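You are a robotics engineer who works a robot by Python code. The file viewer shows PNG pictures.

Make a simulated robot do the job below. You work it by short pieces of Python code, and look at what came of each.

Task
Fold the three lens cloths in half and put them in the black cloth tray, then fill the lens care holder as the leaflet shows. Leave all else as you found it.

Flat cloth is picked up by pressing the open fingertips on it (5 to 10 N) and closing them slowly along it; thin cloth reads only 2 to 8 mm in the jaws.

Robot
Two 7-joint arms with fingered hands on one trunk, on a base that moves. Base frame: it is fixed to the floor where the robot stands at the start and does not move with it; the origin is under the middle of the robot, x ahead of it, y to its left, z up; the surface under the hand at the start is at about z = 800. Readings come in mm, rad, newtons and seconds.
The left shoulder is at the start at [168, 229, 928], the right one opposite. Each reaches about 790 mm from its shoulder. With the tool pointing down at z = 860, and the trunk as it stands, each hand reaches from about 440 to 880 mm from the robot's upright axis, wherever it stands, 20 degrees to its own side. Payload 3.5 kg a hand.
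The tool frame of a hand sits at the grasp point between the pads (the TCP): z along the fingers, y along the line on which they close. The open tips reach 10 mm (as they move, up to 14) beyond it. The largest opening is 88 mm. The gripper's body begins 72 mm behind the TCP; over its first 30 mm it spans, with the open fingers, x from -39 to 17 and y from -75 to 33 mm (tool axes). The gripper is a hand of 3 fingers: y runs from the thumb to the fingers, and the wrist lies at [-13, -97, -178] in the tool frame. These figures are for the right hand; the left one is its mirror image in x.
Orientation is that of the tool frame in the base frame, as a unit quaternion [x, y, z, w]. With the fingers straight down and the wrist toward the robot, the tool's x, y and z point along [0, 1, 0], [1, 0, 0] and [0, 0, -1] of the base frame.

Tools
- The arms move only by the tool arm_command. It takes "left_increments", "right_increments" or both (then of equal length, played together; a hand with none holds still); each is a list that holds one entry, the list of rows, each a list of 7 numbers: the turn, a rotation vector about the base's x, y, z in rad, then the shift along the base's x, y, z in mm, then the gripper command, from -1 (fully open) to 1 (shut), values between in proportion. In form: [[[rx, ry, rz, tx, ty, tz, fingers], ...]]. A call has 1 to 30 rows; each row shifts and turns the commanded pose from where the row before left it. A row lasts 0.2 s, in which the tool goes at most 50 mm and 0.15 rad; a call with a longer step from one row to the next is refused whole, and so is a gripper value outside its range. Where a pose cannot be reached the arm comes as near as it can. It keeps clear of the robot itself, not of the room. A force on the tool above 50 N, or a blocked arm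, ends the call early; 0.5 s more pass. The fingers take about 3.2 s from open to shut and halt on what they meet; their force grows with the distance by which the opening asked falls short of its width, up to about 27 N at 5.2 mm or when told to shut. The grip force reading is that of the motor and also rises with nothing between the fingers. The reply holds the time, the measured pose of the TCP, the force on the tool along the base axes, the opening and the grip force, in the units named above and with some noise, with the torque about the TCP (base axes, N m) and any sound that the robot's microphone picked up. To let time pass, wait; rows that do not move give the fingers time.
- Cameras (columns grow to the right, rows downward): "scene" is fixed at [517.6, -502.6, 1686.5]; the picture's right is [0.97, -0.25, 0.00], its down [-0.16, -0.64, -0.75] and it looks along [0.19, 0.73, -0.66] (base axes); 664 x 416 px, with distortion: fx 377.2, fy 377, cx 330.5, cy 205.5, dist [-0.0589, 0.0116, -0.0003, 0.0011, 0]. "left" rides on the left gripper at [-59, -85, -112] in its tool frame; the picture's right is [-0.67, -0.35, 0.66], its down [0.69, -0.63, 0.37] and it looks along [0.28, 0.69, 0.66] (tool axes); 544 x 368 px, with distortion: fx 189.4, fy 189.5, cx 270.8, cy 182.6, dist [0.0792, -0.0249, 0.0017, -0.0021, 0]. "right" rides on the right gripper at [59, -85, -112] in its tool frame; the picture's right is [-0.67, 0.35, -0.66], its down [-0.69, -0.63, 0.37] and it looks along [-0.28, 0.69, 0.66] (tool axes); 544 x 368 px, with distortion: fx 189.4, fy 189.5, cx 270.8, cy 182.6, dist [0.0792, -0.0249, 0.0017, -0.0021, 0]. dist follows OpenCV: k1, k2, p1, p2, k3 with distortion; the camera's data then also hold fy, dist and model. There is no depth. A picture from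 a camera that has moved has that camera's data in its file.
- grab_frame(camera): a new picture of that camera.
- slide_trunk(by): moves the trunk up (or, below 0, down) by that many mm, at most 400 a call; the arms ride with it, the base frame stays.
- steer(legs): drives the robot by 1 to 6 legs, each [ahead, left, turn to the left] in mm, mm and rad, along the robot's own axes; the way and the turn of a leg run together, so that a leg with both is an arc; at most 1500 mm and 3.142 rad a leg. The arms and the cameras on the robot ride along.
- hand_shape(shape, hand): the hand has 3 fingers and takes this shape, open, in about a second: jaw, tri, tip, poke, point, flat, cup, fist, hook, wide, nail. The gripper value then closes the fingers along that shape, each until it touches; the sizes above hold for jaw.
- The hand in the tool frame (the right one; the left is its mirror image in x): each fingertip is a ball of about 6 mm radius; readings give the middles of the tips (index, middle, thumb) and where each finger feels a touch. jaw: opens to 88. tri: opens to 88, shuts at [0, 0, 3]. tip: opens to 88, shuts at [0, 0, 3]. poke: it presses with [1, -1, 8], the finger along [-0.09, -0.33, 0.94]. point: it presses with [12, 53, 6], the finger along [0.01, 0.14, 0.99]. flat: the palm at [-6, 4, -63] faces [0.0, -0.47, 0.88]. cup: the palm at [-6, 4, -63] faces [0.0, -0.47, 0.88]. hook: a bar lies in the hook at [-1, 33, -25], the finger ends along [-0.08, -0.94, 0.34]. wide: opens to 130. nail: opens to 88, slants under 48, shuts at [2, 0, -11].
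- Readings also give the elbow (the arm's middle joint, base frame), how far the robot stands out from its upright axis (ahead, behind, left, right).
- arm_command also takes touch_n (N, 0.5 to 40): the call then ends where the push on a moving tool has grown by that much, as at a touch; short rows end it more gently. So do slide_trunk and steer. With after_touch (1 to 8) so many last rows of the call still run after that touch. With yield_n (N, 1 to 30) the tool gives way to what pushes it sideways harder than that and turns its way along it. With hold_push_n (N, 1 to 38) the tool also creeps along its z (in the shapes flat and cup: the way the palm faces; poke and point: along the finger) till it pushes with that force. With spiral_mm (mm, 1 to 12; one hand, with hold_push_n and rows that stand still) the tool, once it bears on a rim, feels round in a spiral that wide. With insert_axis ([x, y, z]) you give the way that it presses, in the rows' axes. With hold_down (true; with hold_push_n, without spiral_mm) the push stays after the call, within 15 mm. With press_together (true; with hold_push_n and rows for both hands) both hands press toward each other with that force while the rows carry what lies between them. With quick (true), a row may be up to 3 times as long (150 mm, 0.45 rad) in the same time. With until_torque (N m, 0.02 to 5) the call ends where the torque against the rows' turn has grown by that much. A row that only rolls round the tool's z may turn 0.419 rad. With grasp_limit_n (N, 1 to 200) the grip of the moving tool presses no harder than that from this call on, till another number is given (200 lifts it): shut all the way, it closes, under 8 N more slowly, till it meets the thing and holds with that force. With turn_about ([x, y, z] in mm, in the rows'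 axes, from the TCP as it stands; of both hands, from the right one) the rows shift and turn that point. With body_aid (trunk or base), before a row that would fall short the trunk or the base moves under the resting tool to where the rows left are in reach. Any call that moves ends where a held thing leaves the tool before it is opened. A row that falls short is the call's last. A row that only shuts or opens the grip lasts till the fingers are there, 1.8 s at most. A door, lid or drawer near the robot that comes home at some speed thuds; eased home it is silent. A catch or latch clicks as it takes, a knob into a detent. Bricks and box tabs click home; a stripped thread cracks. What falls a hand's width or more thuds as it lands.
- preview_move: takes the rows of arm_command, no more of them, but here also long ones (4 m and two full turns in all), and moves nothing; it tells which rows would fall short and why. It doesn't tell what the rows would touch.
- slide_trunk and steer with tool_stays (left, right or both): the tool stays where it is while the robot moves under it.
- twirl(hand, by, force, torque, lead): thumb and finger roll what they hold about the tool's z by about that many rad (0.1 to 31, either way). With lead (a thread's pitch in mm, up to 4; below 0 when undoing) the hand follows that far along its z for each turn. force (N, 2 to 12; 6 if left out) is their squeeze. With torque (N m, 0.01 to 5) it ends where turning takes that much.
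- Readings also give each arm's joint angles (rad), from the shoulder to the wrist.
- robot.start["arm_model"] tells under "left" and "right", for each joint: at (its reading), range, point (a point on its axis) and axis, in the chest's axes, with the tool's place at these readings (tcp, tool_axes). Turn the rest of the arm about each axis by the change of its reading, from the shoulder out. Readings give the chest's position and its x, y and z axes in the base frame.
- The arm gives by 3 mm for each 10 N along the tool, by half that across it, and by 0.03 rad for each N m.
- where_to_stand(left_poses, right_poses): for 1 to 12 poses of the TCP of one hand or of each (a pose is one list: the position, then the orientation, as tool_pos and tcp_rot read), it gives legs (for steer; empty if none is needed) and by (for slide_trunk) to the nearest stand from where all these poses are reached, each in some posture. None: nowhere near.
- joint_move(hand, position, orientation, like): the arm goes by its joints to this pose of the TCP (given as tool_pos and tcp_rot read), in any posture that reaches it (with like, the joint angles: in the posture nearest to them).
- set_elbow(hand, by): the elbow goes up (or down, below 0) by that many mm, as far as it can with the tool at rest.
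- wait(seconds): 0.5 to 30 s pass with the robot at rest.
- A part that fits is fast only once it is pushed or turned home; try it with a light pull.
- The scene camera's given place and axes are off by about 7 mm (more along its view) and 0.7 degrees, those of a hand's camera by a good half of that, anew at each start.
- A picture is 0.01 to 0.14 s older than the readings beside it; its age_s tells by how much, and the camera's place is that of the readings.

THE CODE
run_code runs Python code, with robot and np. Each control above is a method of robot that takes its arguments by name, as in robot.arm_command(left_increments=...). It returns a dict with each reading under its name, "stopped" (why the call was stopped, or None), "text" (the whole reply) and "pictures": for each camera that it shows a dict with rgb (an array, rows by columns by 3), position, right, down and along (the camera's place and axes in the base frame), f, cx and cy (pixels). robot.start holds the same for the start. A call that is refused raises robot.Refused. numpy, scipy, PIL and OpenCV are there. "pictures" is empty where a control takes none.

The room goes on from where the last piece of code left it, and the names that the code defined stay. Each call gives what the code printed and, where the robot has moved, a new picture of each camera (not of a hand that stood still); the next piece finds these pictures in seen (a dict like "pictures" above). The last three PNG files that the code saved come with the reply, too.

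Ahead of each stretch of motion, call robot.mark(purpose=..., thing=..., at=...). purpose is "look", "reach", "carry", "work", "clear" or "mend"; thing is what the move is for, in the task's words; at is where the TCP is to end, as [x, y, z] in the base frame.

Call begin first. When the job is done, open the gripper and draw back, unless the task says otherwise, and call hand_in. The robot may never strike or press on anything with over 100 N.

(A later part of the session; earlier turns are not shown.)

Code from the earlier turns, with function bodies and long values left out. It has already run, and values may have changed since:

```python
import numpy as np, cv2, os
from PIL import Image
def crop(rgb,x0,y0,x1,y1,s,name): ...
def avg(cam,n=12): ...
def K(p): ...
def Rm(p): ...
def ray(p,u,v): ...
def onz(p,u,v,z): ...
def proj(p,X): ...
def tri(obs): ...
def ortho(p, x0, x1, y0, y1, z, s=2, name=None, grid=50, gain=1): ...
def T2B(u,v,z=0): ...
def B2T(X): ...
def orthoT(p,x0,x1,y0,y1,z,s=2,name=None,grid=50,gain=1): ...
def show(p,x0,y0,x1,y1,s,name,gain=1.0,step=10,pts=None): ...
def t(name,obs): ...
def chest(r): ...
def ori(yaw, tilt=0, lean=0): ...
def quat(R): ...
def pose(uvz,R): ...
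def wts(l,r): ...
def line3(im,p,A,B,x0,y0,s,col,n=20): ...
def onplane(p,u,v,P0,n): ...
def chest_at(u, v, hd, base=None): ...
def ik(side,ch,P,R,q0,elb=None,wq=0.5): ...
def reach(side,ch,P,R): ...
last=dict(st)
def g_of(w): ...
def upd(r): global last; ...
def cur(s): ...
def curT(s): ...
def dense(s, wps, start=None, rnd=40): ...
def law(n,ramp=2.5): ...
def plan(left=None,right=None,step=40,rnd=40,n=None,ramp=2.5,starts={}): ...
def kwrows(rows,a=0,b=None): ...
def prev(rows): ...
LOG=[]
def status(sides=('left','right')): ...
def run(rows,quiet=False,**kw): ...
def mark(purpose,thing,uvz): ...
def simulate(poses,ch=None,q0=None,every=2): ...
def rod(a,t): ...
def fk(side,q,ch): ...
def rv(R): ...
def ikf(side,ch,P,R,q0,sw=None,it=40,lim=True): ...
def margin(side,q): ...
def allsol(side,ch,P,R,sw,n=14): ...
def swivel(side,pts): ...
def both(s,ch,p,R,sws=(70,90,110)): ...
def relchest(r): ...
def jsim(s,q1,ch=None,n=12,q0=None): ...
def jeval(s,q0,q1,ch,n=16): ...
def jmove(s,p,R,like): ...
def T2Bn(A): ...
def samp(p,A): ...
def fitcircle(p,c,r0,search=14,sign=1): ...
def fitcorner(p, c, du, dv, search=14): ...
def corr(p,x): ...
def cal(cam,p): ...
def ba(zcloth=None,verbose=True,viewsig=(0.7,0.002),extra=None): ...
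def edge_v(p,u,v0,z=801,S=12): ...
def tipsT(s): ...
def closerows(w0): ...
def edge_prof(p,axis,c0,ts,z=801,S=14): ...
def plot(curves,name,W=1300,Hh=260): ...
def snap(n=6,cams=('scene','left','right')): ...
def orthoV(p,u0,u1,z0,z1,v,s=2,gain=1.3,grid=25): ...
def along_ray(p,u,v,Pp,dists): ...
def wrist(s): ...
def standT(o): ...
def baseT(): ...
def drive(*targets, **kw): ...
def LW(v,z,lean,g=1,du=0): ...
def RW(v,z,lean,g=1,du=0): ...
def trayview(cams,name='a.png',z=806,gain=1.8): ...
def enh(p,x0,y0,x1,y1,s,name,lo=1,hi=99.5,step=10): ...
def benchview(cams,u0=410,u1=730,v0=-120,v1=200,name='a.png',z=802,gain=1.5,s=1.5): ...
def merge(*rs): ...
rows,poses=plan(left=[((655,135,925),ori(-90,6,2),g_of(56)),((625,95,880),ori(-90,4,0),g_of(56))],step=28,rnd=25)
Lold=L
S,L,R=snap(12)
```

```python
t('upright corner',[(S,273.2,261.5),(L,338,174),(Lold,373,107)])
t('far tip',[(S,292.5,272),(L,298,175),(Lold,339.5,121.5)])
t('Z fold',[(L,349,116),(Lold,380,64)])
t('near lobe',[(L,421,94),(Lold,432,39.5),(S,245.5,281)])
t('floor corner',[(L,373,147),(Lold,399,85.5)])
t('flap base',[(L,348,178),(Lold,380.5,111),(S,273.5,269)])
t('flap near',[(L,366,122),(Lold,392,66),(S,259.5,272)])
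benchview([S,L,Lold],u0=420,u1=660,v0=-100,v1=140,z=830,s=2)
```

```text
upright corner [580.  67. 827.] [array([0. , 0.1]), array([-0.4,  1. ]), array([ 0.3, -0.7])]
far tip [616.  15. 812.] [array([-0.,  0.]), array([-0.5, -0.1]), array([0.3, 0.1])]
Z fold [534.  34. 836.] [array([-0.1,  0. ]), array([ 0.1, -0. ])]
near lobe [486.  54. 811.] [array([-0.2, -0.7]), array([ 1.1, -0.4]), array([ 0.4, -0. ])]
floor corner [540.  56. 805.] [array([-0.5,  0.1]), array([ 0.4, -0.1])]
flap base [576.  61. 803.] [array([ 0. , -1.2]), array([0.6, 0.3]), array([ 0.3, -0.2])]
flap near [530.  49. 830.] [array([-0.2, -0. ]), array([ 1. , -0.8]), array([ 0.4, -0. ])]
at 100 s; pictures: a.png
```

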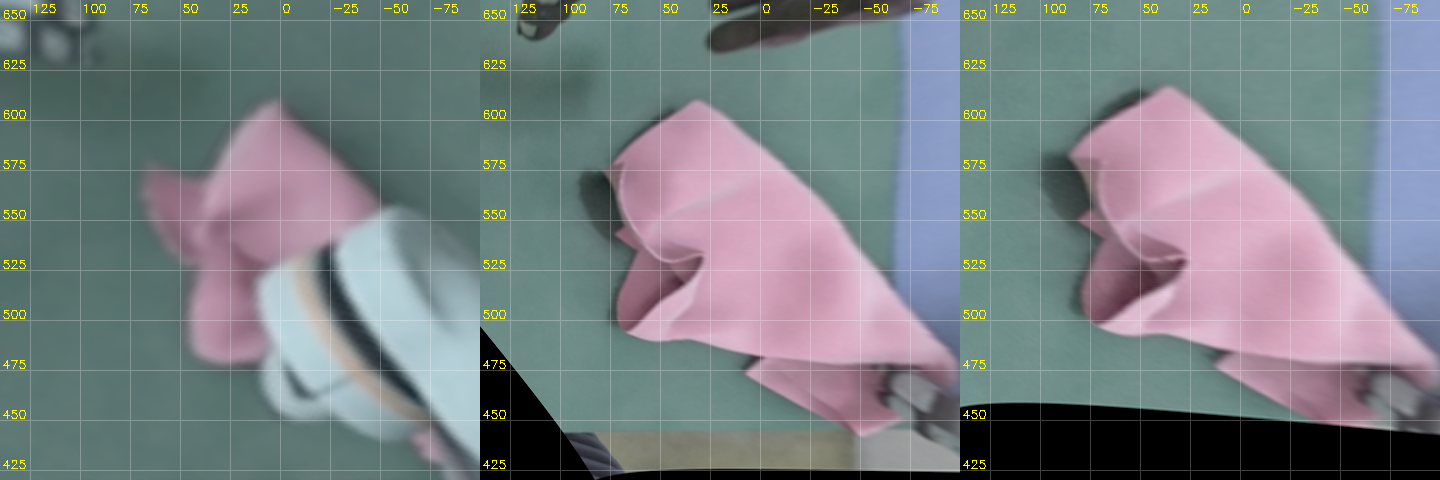

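```python
g2=g_of(32); OL=ori(-90,2,0)
mark('mend','pink lens cloth',(566,67,817))
rows,poses=plan(left=[((570,69,855),OL,g2),((566,68,817),OL,g2)],step=18,rnd=20)
run(rows)
S,L,R=snap()
enh(L,220,120,400,300,4,'a.png')
print(np.round(tipsT('left'),1))
```

```text
>> left joints allow a turn about the tool's z of: [1.222, -2.094]
t 102.1 stopped None base [-4. 21.] -17.2 chest [54.6, 21.7, 1024.8]
  left [565.7  67.7 817.7] F [-0.6  0.9  0.8] w 32.9 gf 0.1 elbow [407. 396. 938.] q [ 0.96  1.17 -0.47  1.88  2.05 -1.46 -0.12]
[[560.7  45.5 814.7]
 [574.2  46.2 814.3]
 [565.4  89.4 815.3]]
at 102 s; pictures: scene, left, a.png
```

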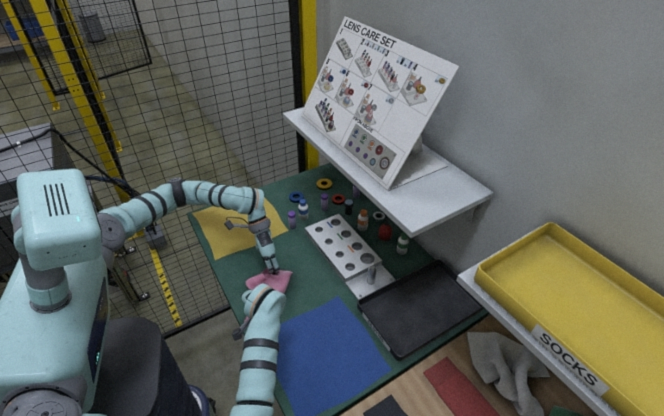

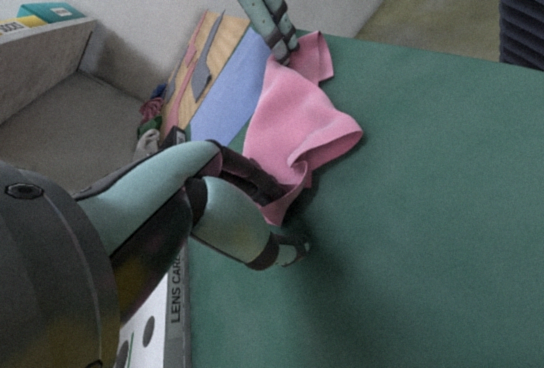

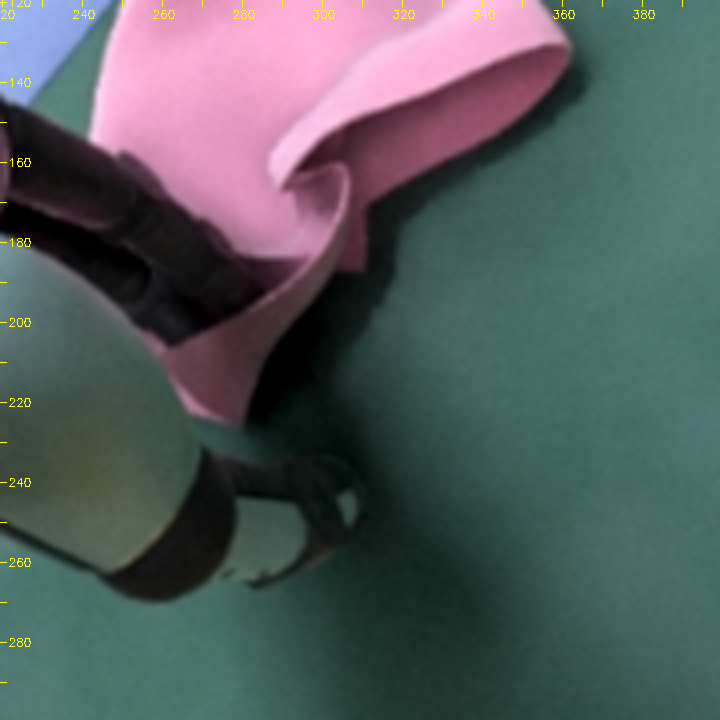

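```python
run({'left':[[0,0,0,0,0,0,1.0]]*2})
mark('mend','pink lens cloth',(650,110,1010))
rows,poses=plan(left=[((575,75,860),OL,1),((645,110,1015),ori(-90,8,20),1)],right=[((463,-70,872),None,1),((478,-45,1015),ori(90,5,20),1)],step=24,rnd=25)
print([round(np.linalg.norm(a[0]-b[0]),1) for a,b in zip(poses['left'],poses['right'])])
run(rows)
S,L,R=snap()
show(S,170,150,350,330,5,'a.png',1.3,10)
```

```text
>> left joints allow a turn about the tool's z of: [1.222, -2.094]
t 104.8 stopped None base [-4. 21.] -17.2 chest [54.6, 21.7, 1024.8]
  left [565.8  67.9 817.1] F [-0.7  1.   0.8] w 0.0 gf 26.9 elbow [407. 396. 937.] q [ 0.96  1.17 -0.47  1.88  2.05 -1.45 -0.12]
[np.float64(178.4), np.float64(180.6), np.float64(184.3), np.float64(189.1), np.float64(194.3), np.float64(199.6), np.float64(205.1), np.float64(210.6), np.float64(216.2), np.float64(221.9), np.float64(226.0), np.float64(227.8)]
   >> left joints allow a turn about the tool's z of: [0.524, -2.618] | right joints allow a turn about the tool's z of: [0.524, -5.585]
t 107.7 stopped None base [-4. 21.] -17.2 chest [54.8, 21.9, 1024.7]
  left [ 644.7  110.6 1014.7] F [-1.6  0.8 -2. ] w 0.0 gf 2.8 elbow [ 426.  391. 1003.] q [ 1.21  1.26 -0.26  1.47  2.54 -1.65 -0.34]
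  right [ 478.2  -44.8 1015. ] F [-0.1 -0.4 -0.6] w 0.0 gf 27.3 elbow [ 309. -384. 1013.] q [ 1.68  0.64 -0.71  1.61 -1.59  1.44  2.12]
at 109 s; pictures: scene, right, left, a.png
```

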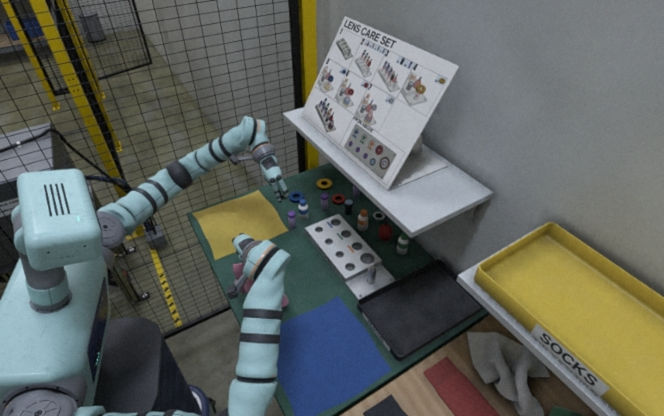

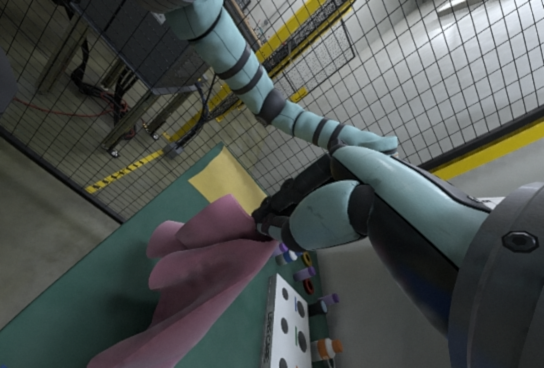

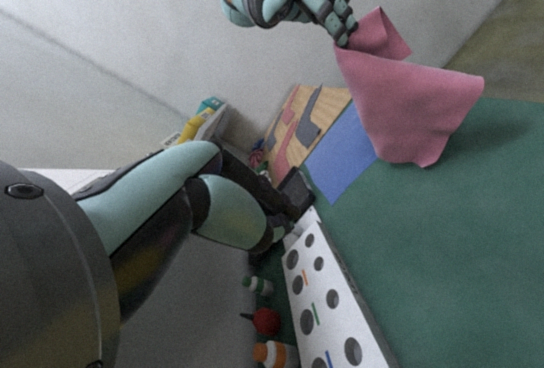

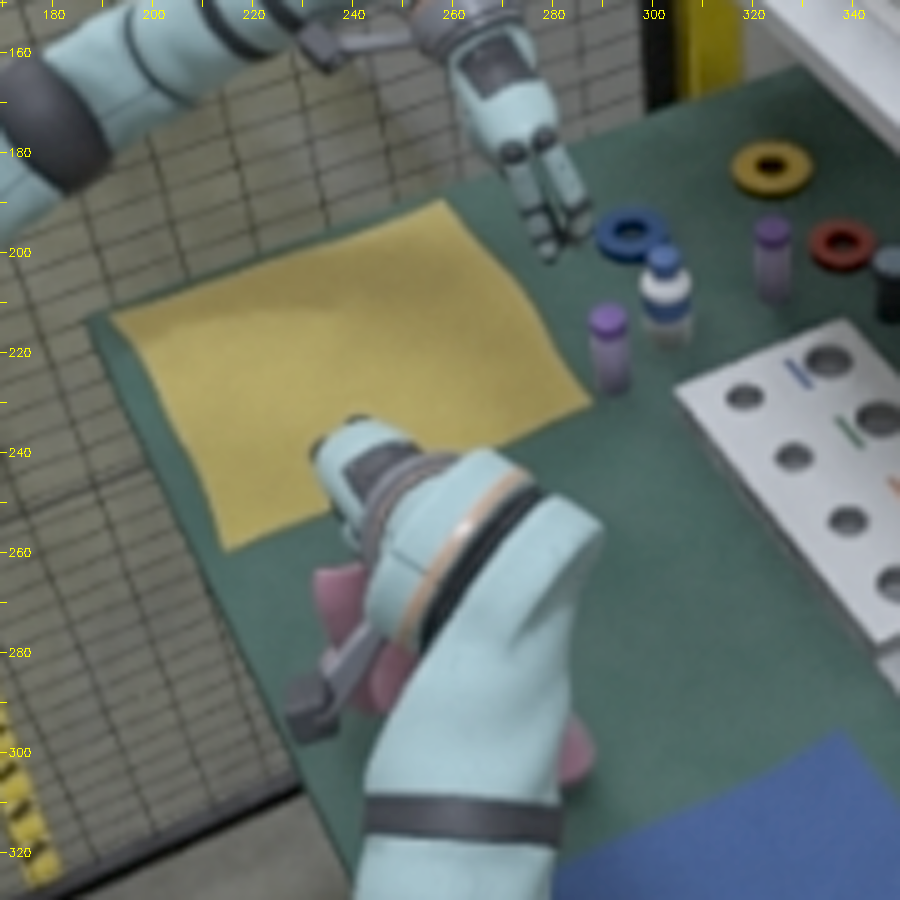

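```python
S,L,R=snap(14)
enh(L,320,0,500,180,6,'a.png')
enh(R,60,170,320,368,4.5,'b.png')
print(last['left_fingertips'],last['right_fingertips'],np.round(B2T(L['position'])),np.round(B2T(R['position'])))
for r_ in LOG[-2:]: print(r_['left_fingertips'],r_.get('left_touch'))
Hh=cur('right')[0]
for nm,uv in [('tip left',(483,79)),('bottom',(422,167)),('bottom r',(385,162)),('short corner',(412,53))]:
    d=ray(L,*uv); print(nm,[(np.round(B2T(L['position']+d*k)).tolist(),round(np.linalg.norm(L['position']+d*k-Hh))) for k in (250,300,350,400)])
```

```text
[[-6.8, 2.2, 3.1], [9.1, 0.9, 2.7], [1.2, -1.6, 0.0]] [[6.4, 0.1, 2.2], [-10.0, 1.3, 5.4], [-1.0, -2.3, 0.4]] [ 581.  224. 1083.] [ 413. -159. 1085.]
[[-4.6, -1.0, 1.6], [9.5, -1.3, 3.7], [0.8, 1.5, 2.0]] None
[[-6.8, 2.2, 3.1], [9.1, 0.9, 2.7], [1.2, -1.6, 0.0]] None
tip left [([477.0, 61.0, 925.0], 139), ([456.0, 28.0, 893.0], 144), ([435.0, -4.0, 861.0], 165), ([414.0, -37.0, 830.0], 196)]
bottom [([551.0, 59.0, 897.0], 173), ([545.0, 26.0, 860.0], 183), ([539.0, -6.0, 823.0], 205), ([533.0, -39.0, 786.0], 236)]
bottom r [([566.0, 39.0, 916.0], 157), ([563.0, 1.0, 883.0], 164), ([560.0, -36.0, 849.0], 185), ([557.0, -73.0, 816.0], 216)]
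short corner [([482.0, 25.0, 970.0], 83), ([462.0, -15.0, 947.0], 76), ([442.0, -55.0, 924.0], 98), ([422.0, -95.0, 901.0], 136)]
at 110 s; pictures: a.png, b.png
```

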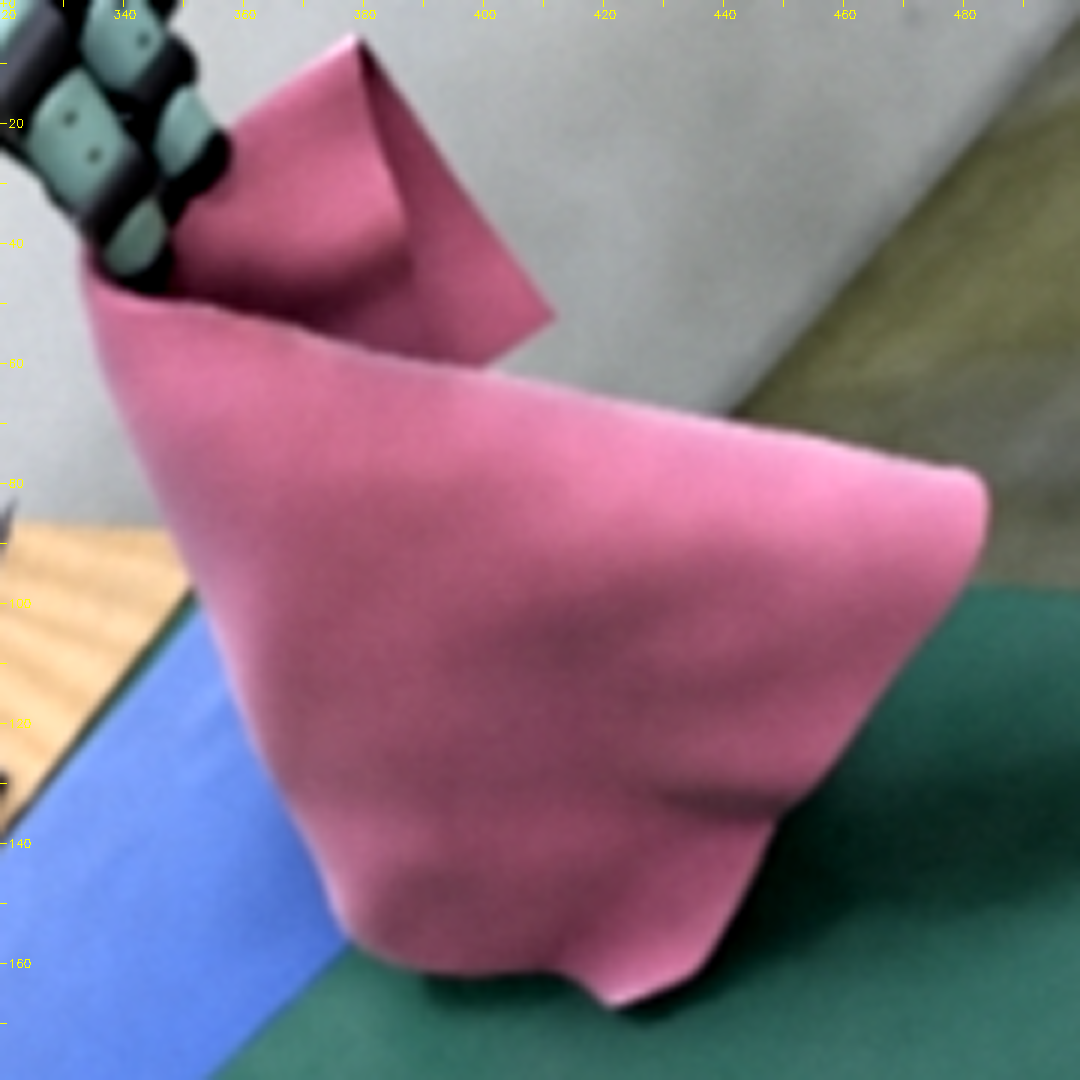

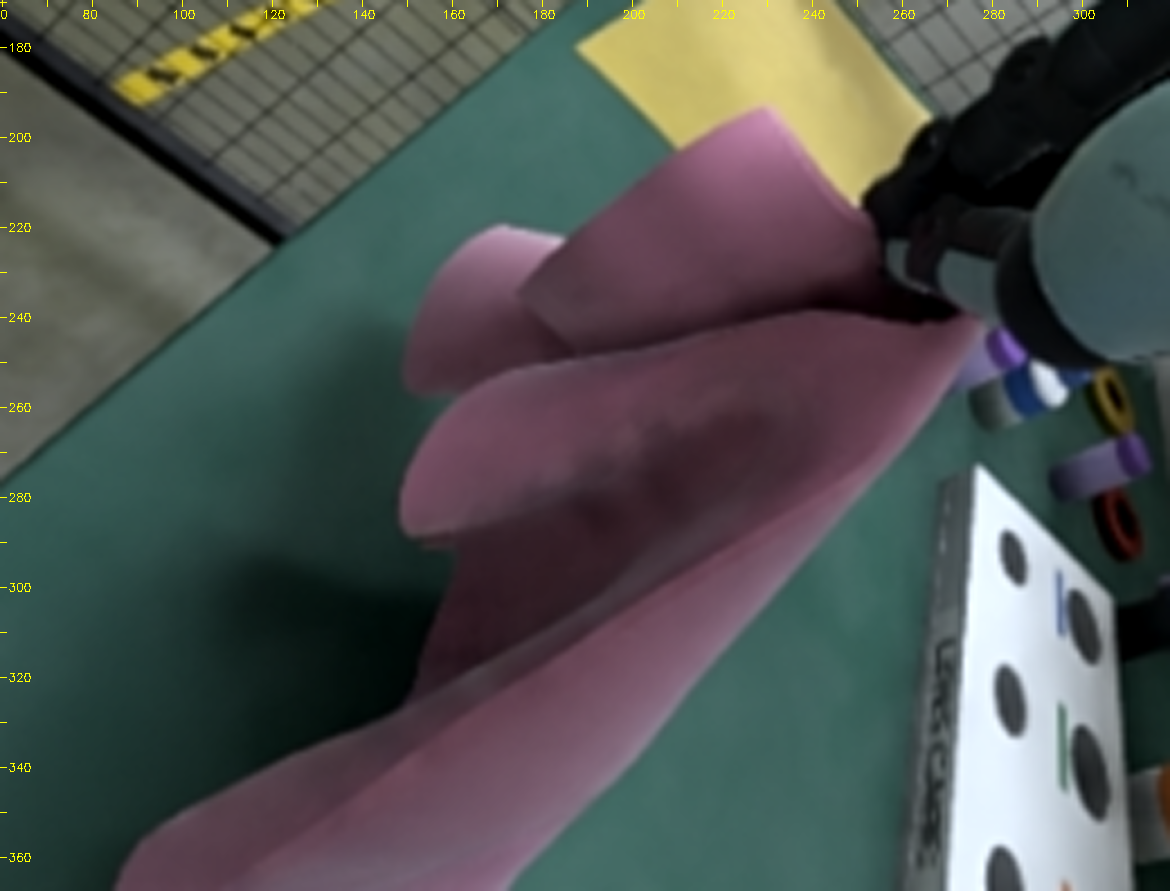

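```python
gw=g_of(56)
mark('mend','pink lens cloth',(452,-125,840))
a,_=plan(left=[((700,190,990),ori(-90,10,6),gw)],step=30)
for x in a['left']: x[6]=gw
b,pb=plan(right=[((520,20,1085),ori(90,10,28),1),((585,135,1085),ori(90,18,30),1),((560,85,1055),ori(90,14,26),1),((505,-15,925),ori(90,8,12),1),((470,-80,855),ori(90,4,4),1),((452,-125,840),ori(90,3,2),1)],step=30,rnd=25)
rows=merge(a,b); prev(rows)
run(rows)
S,L,R=snap(10)
benchview([S,L,R],u0=380,v0=-160,s=1.3)
enh(L,255,0,544,250,4,'b.png')
```

```text
preview: 23 rows every row is in reach
left fingertips at the last pose, as now bent (base frame): [[606.0, 384.0, 985.0], [622.0, 391.0, 989.0], [612.0, 392.0, 990.0]]
right fingertips at the last pose, as now bent (base frame): [[463.0, 13.0, 836.0], [478.0, 19.0, 835.0], [470.0, 12.0, 838.0]]
   >> left joints allow a turn about the tool's z of: [0.524, -2.793] | right joints allow a turn about the tool's z of: [0.873, -5.585]
t 114.6 stopped None base [-4. 21.] -17.2 chest [54.8, 21.7, 1024.9]
  left [700.4 190.2 990.2] F [ 0.7 -0.  -0.4] w 54.8 gf 0.1 elbow [ 434.  379. 1026.] q [ 1.36  1.27 -0.38  1.16  2.52 -1.94 -0.44]
  right [ 451.1 -125.5  839.4] F [-0.3  0.8 -0.5] w 0.0 gf 27.2 elbow [ 261. -440.  970.] q [ 1.47  0.83 -0.96  1.81 -1.75  1.39  2.05]
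at 115 s; pictures: scene, right, left, a.png, b.png
```

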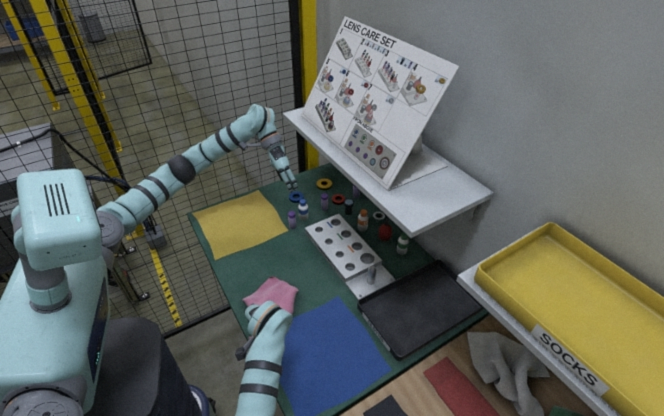

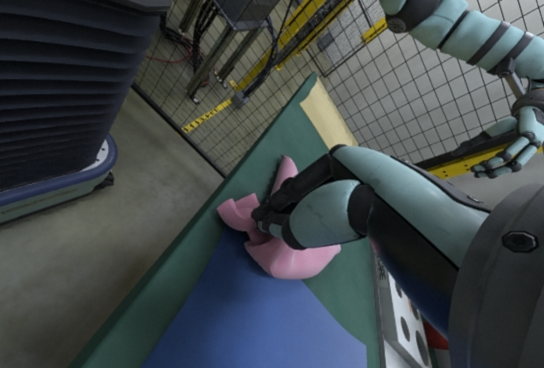

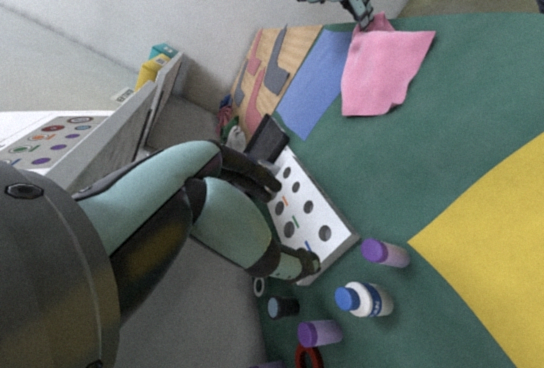

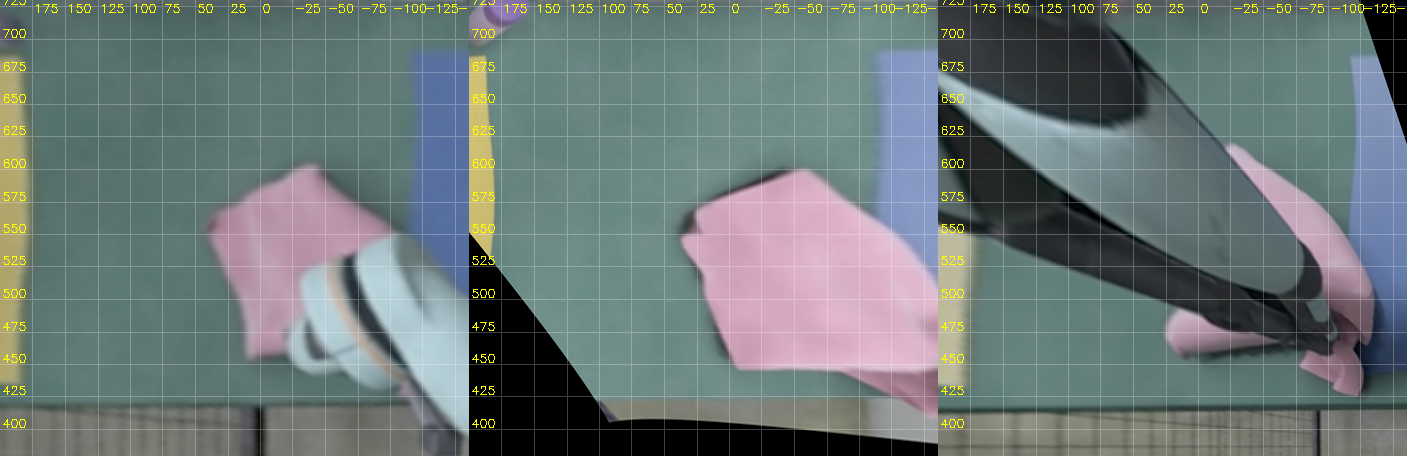

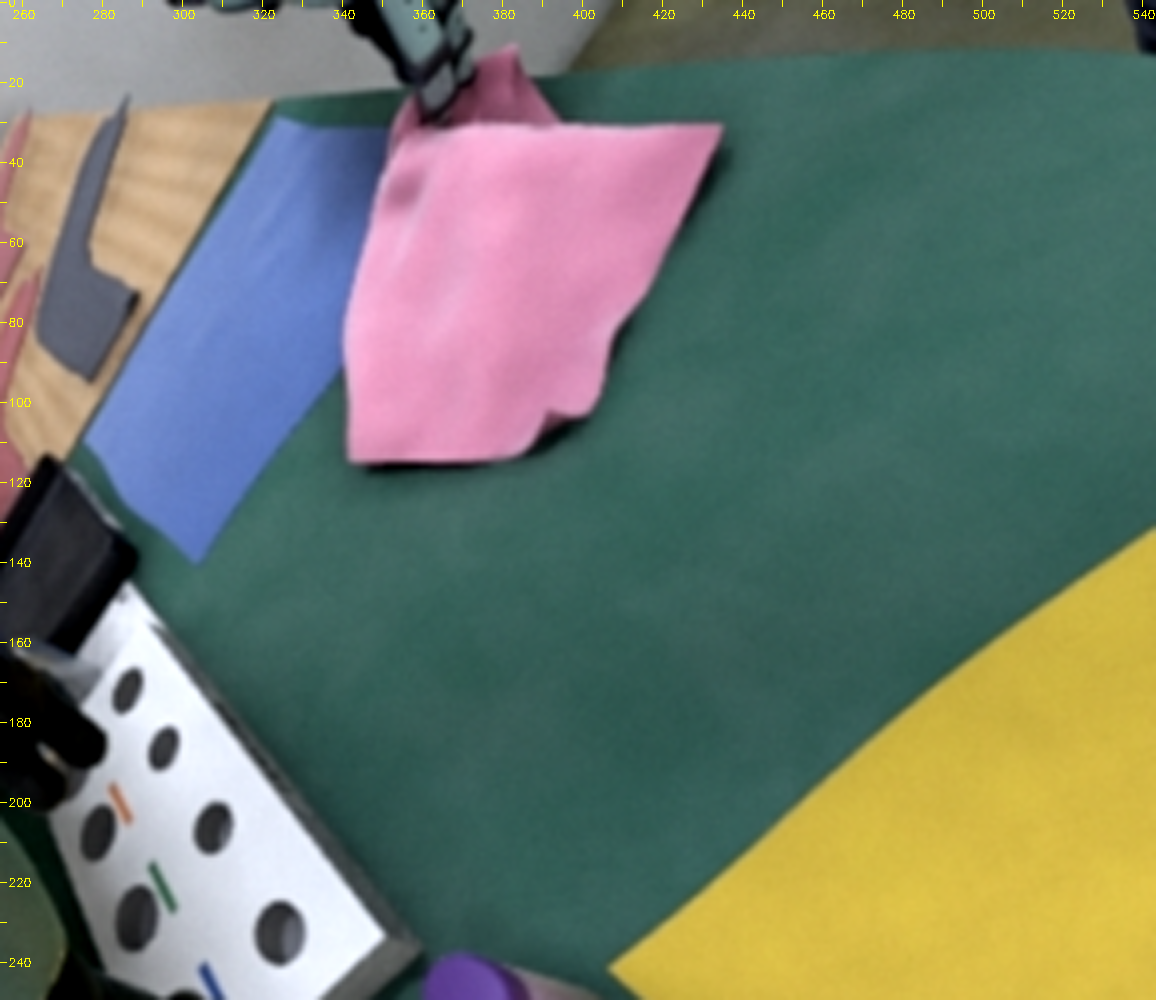

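```python
OL=ori(-90,3,0.7)
mark('mend','pink lens cloth',(480,12,872))
rows,poses=plan(left=[((560,80,910),OL,gw),((490,20,872),OL,gw)],step=36,rnd=40)
prev(rows); run(rows)
Lold=L
S,L,R=snap(10)
enh(L,150,40,450,340,3.5,'a.png')
benchview([S,L],u0=400,u1=640,v0=-160,v1=100,z=812,s=2.5,name='b.png')
```

```text
preview: 11 rows every row is in reach
left fingertips at the last pose, as now bent (base frame): [[467.0, 131.0, 869.0], [481.0, 135.0, 870.0], [451.0, 198.0, 870.0]]
   >> left joints allow a turn about the tool's z of: [1.222, -1.745]
t 117.2 stopped None base [-4. 21.] -17.2 chest [54.2, 21.3, 1025.3]
  left [489.3  19.9 872.4] F [ 1.5  1.4 -1.2] w 54.8 gf 0.1 elbow [424. 385. 967.] q [ 1.11  1.2  -0.53  2.18  1.99 -1.45  0.27]
at 117 s; pictures: scene, left, a.png, b.png
```

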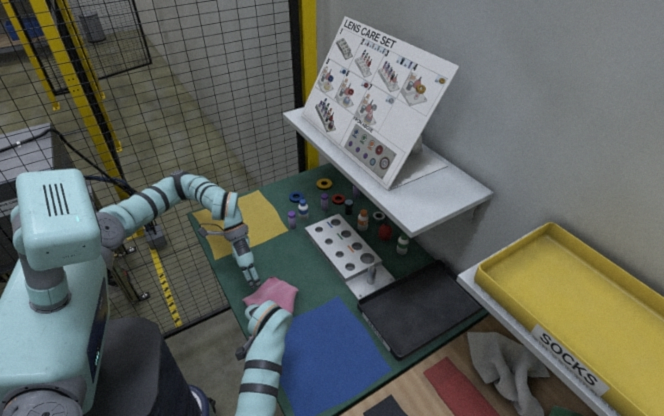

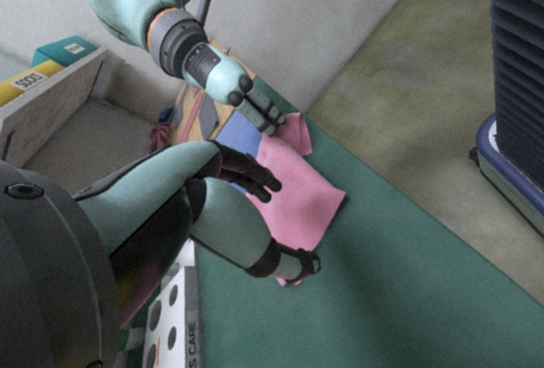

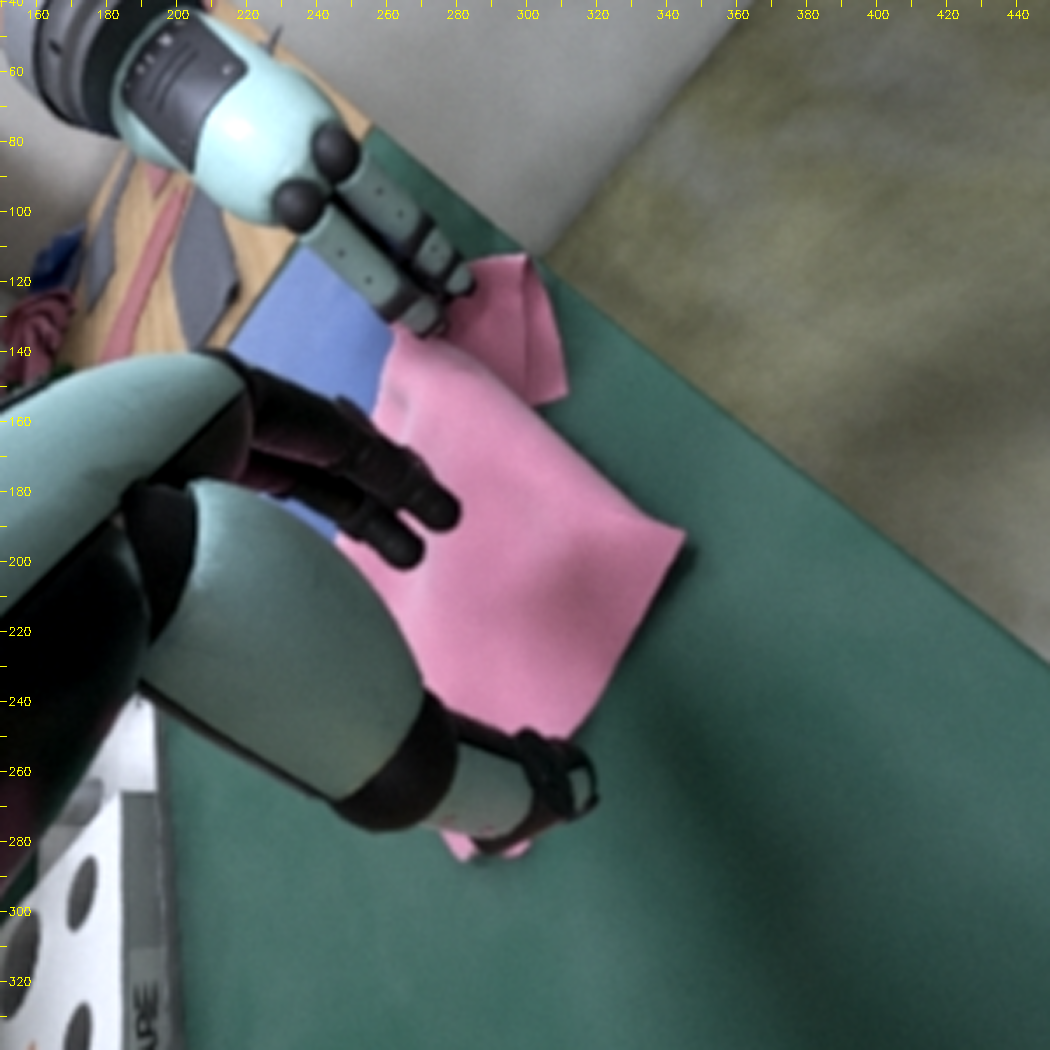

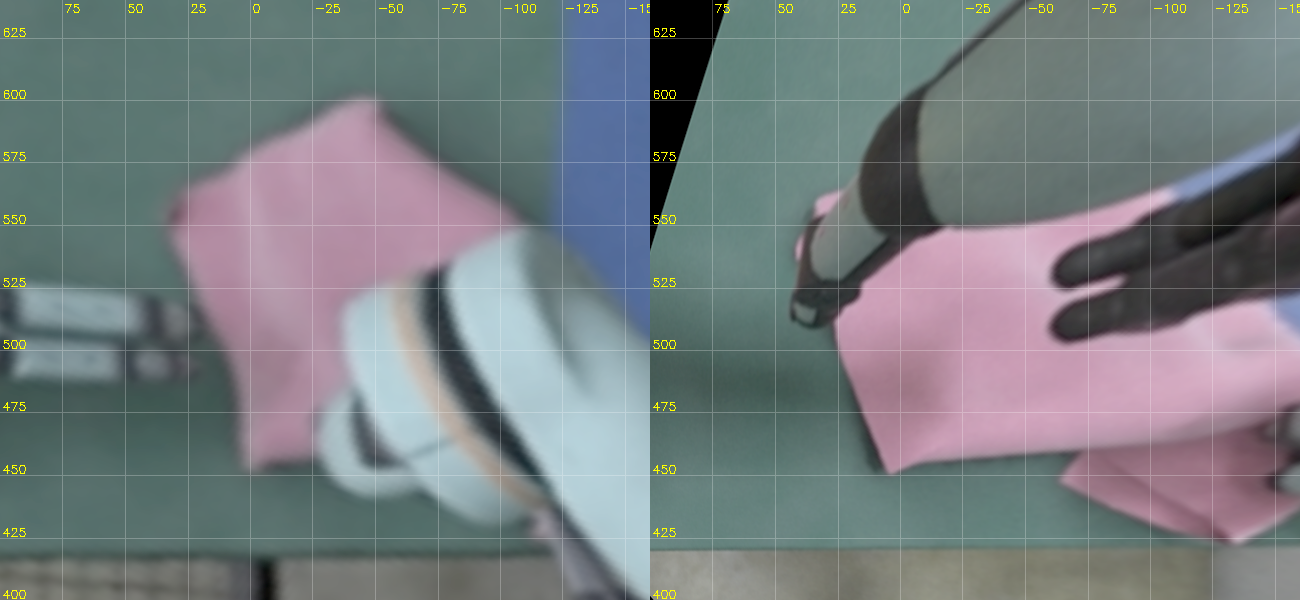

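```python
mark('mend','pink lens cloth',(480,-8,810))
rows,poses=plan(left=[((481,-6,845),OL,gw),((480,-8,815),OL,gw)],step=16,rnd=15)
run(rows)
pr=[[0,0,0,0,0,-2.,gw]]+[[0,0,0,0,0,0,gw]]*2+[[0,0,0,0,0,0,1.0]]*2
run({'left':pr},hold_push_n=7)
print(last['left_fingertips'])
S,L,R=snap(8)
enh(L,150,60,450,360,3,'a.png')
```

```text
>> left joints allow a turn about the tool's z of: [1.745, -1.571]
t 118.9 stopped None base [-4. 21.] -17.2 chest [54.3, 21.2, 1025.2]
  left [480.   -8.4 814.7] F [0.3 1.1 0.2] w 54.8 gf 0.0 elbow [424. 365. 925.] q [ 1.04  1.07 -0.63  2.17  1.77 -1.39  0.28]
   >> left joints allow a turn about the tool's z of: [1.92, -1.571]
t 123.7 stopped None base [-4. 21.] -17.2 chest [53.4, 20.8, 1025.4]
  left [480.   -9.2 811.2] F [ 0.7 -1.2  7.5] w 0.0 gf 27.4 elbow [423. 366. 923.] q [ 1.03  1.07 -0.63  2.17  1.75 -1.38  0.27]
[[-9.0, 6.9, 0.8], [9.2, 2.1, 4.2], [-2.6, -2.7, 1.1]]
at 124 s; pictures: scene, left, a.png
```

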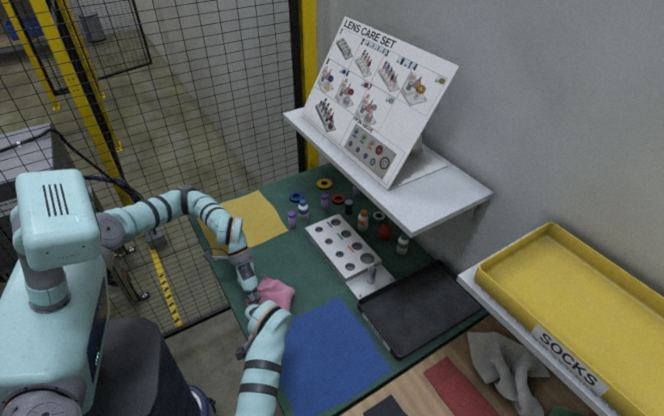

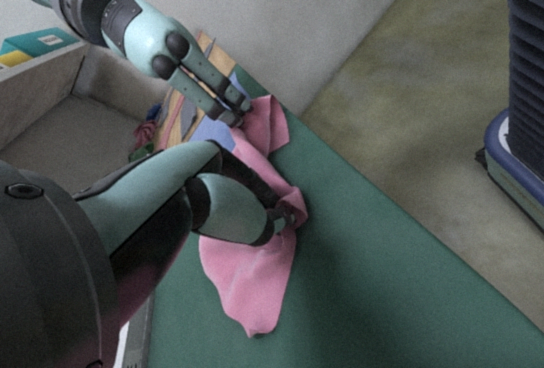

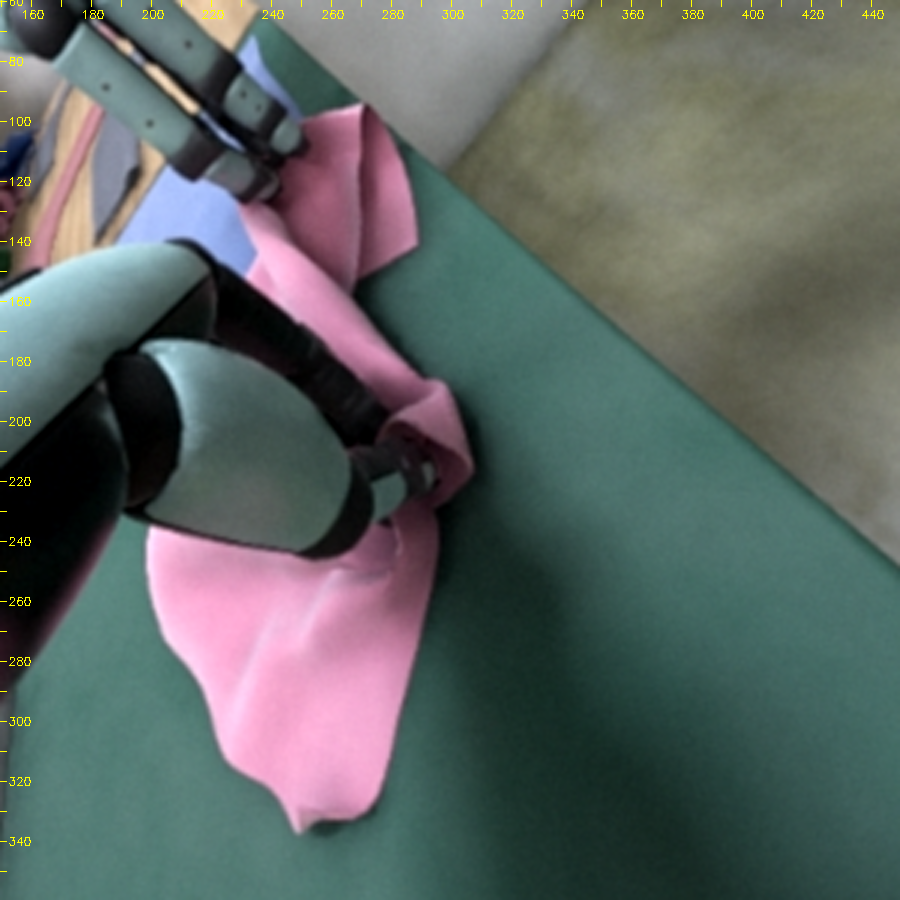

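```python
mark('mend','pink lens cloth',(545,95,1040))
rows,poses=plan(left=[((484,-4,850),OL,1),((545,95,1040),ori(-90,5,15),1)],right=[((453,-122,868),None,1),((515,-25,1040),ori(90,5,15),1)],step=26,rnd=25)
print([round(np.linalg.norm(a[0]-b[0]),1) for a,b in zip(poses['left'],poses['right'])])
run(rows)
S,L,R=snap(10)
show(S,170,150,350,330,5,'a.png',1.3,10)
a=enh(R,40,120,400,368,2,None,step=0); b=enh(L,184,60,544,308,2,None,step=0)
Image.fromarray(np.hstack([a,b])).save('b.png')
```

```text
[np.float64(123.4), np.float64(123.1), np.float64(121.2), np.float64(120.8), np.float64(121.0), np.float64(121.2), np.float64(121.5), np.float64(121.8), np.float64(122.2), np.float64(122.6), np.float64(123.1), np.float64(123.5), np.float64(123.7)]
   >> left joints allow a turn about the tool's z of: [0.349, -2.269] | right joints allow a turn about the tool's z of: [0.698, -0.873]
t 127.2 stopped None base [-4. 21.] -17.2 chest [54.6, 22.2, 1024.8]
  left [ 546.1   96.5 1037.3] F [ 0.2  1.  -2.1] w 0.0 gf 27.0 elbow [ 395.  427. 1031.] q [ 1.15  1.44 -0.2   1.86  2.57 -1.55 -0.06]
  right [ 516.   -23.6 1039.1] F [-1.  -1.1 -0.4] w 0.0 gf 27.1 elbow [ 327. -344. 1062.] q [ 1.88  0.55 -0.82  1.34 -1.58  1.51  2.02]
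at 130 s; pictures: scene, right, left, a.png, b.png
```

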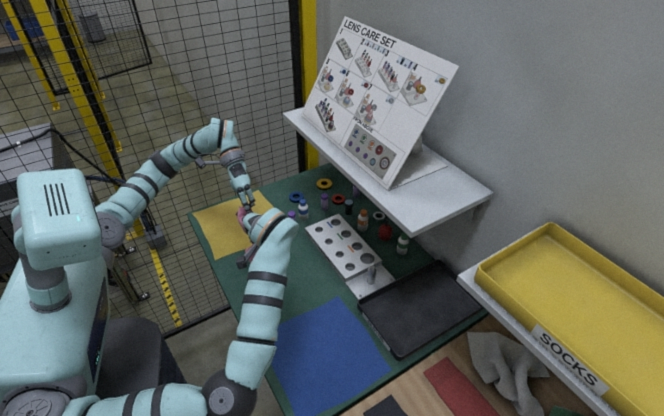

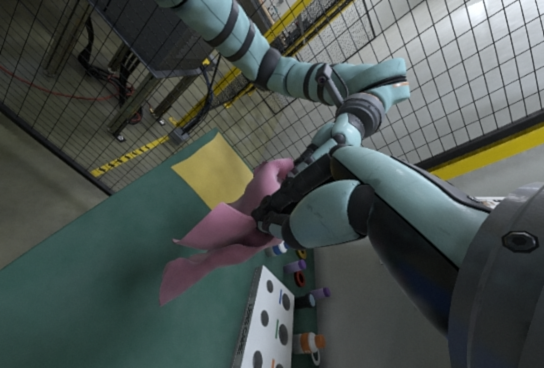

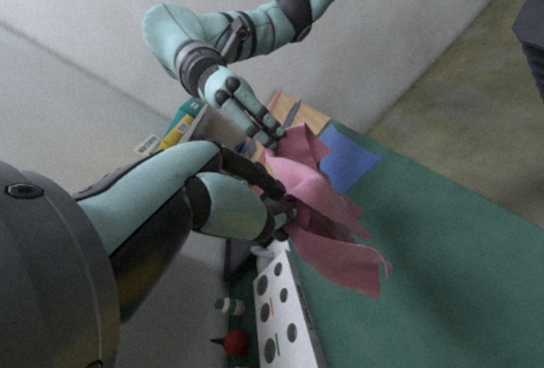

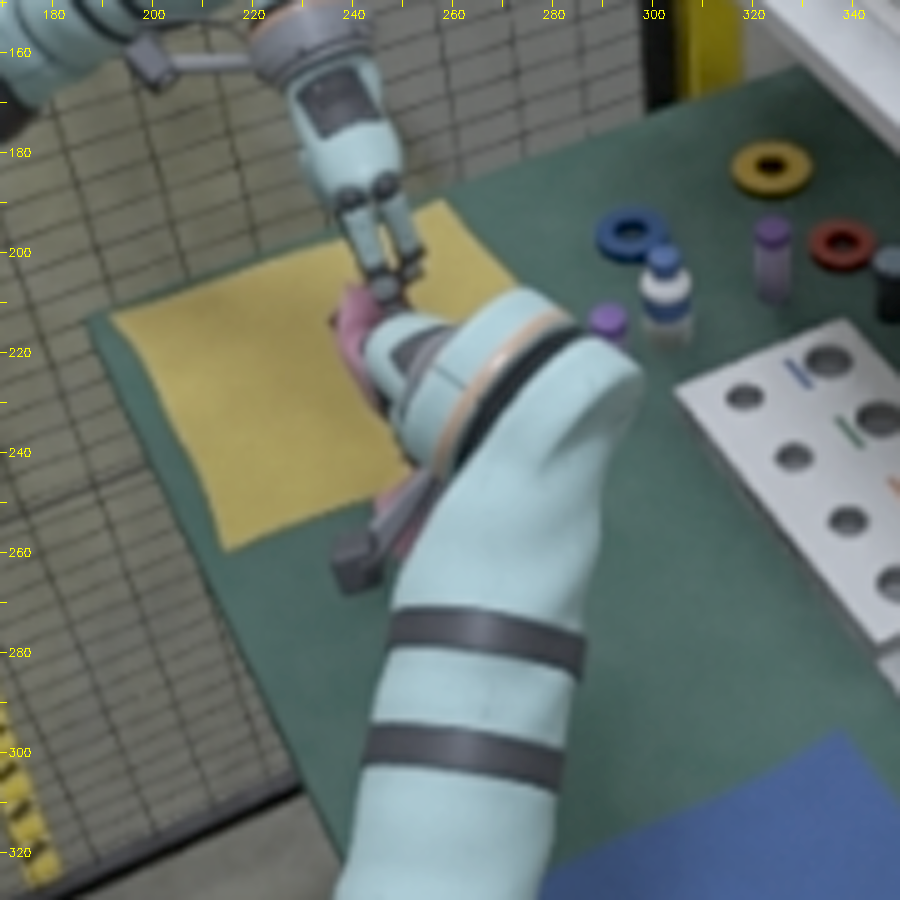

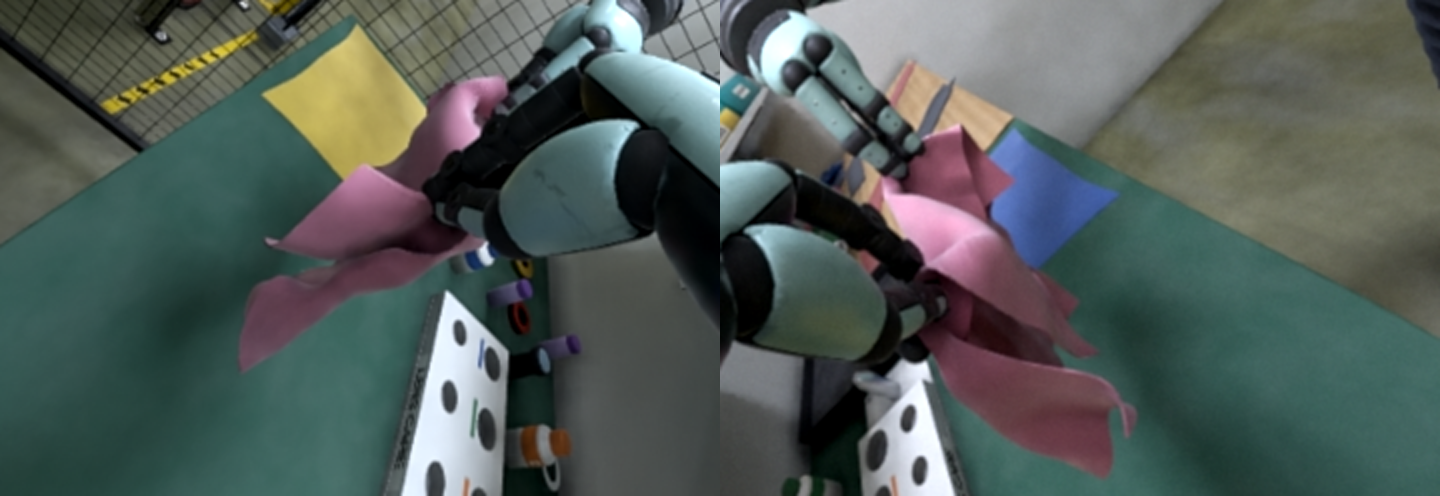

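```python
d=cur('right')[0]-cur('left')[0]; d[2]=0; d/=np.linalg.norm(d)
mark('mend','pink lens cloth',(508,-55,1039))
rr=[[0,0,0]+[float(a) for a in d*2.5]+[1.0]]*16
run({'right':rr},touch_n=4); status(['left'])
print(np.linalg.norm(cur('right')[0]-cur('left')[0]))
S,L,R=snap(10)
a=enh(R,100,120,400,368,2.4,None,step=0); b=enh(L,184,90,484,338,2.4,None,step=0)
Image.fromarray(np.hstack([a,b])).save('b.png')
```

```text
>> right joints allow a turn about the tool's z of: [0.698, -1.222]
t 133.4 stopped None base [-4. 21.] -17.2 chest [54.5, 22.0, 1025.0]
  right [ 505.9  -62.8 1038.7] F [-1.1  0.8 -1.2] w 0.0 gf 27.4 elbow [ 314. -373. 1053.] q [ 1.81  0.64 -0.77  1.42 -1.58  1.56  1.99]
t 133.4 stopped None base [-4. 21.] -17.2 chest [54.5, 22.0, 1025.0]
  left [ 546.3   96.4 1037.4] F [ 0.2  0.2 -2.1] w 0.0 gf 27.0 elbow [ 395.  427. 1031.] q [ 1.15  1.44 -0.2   1.85  2.57 -1.55 -0.06]
164.24107281675919
at 135 s; pictures: scene, right, b.png
```

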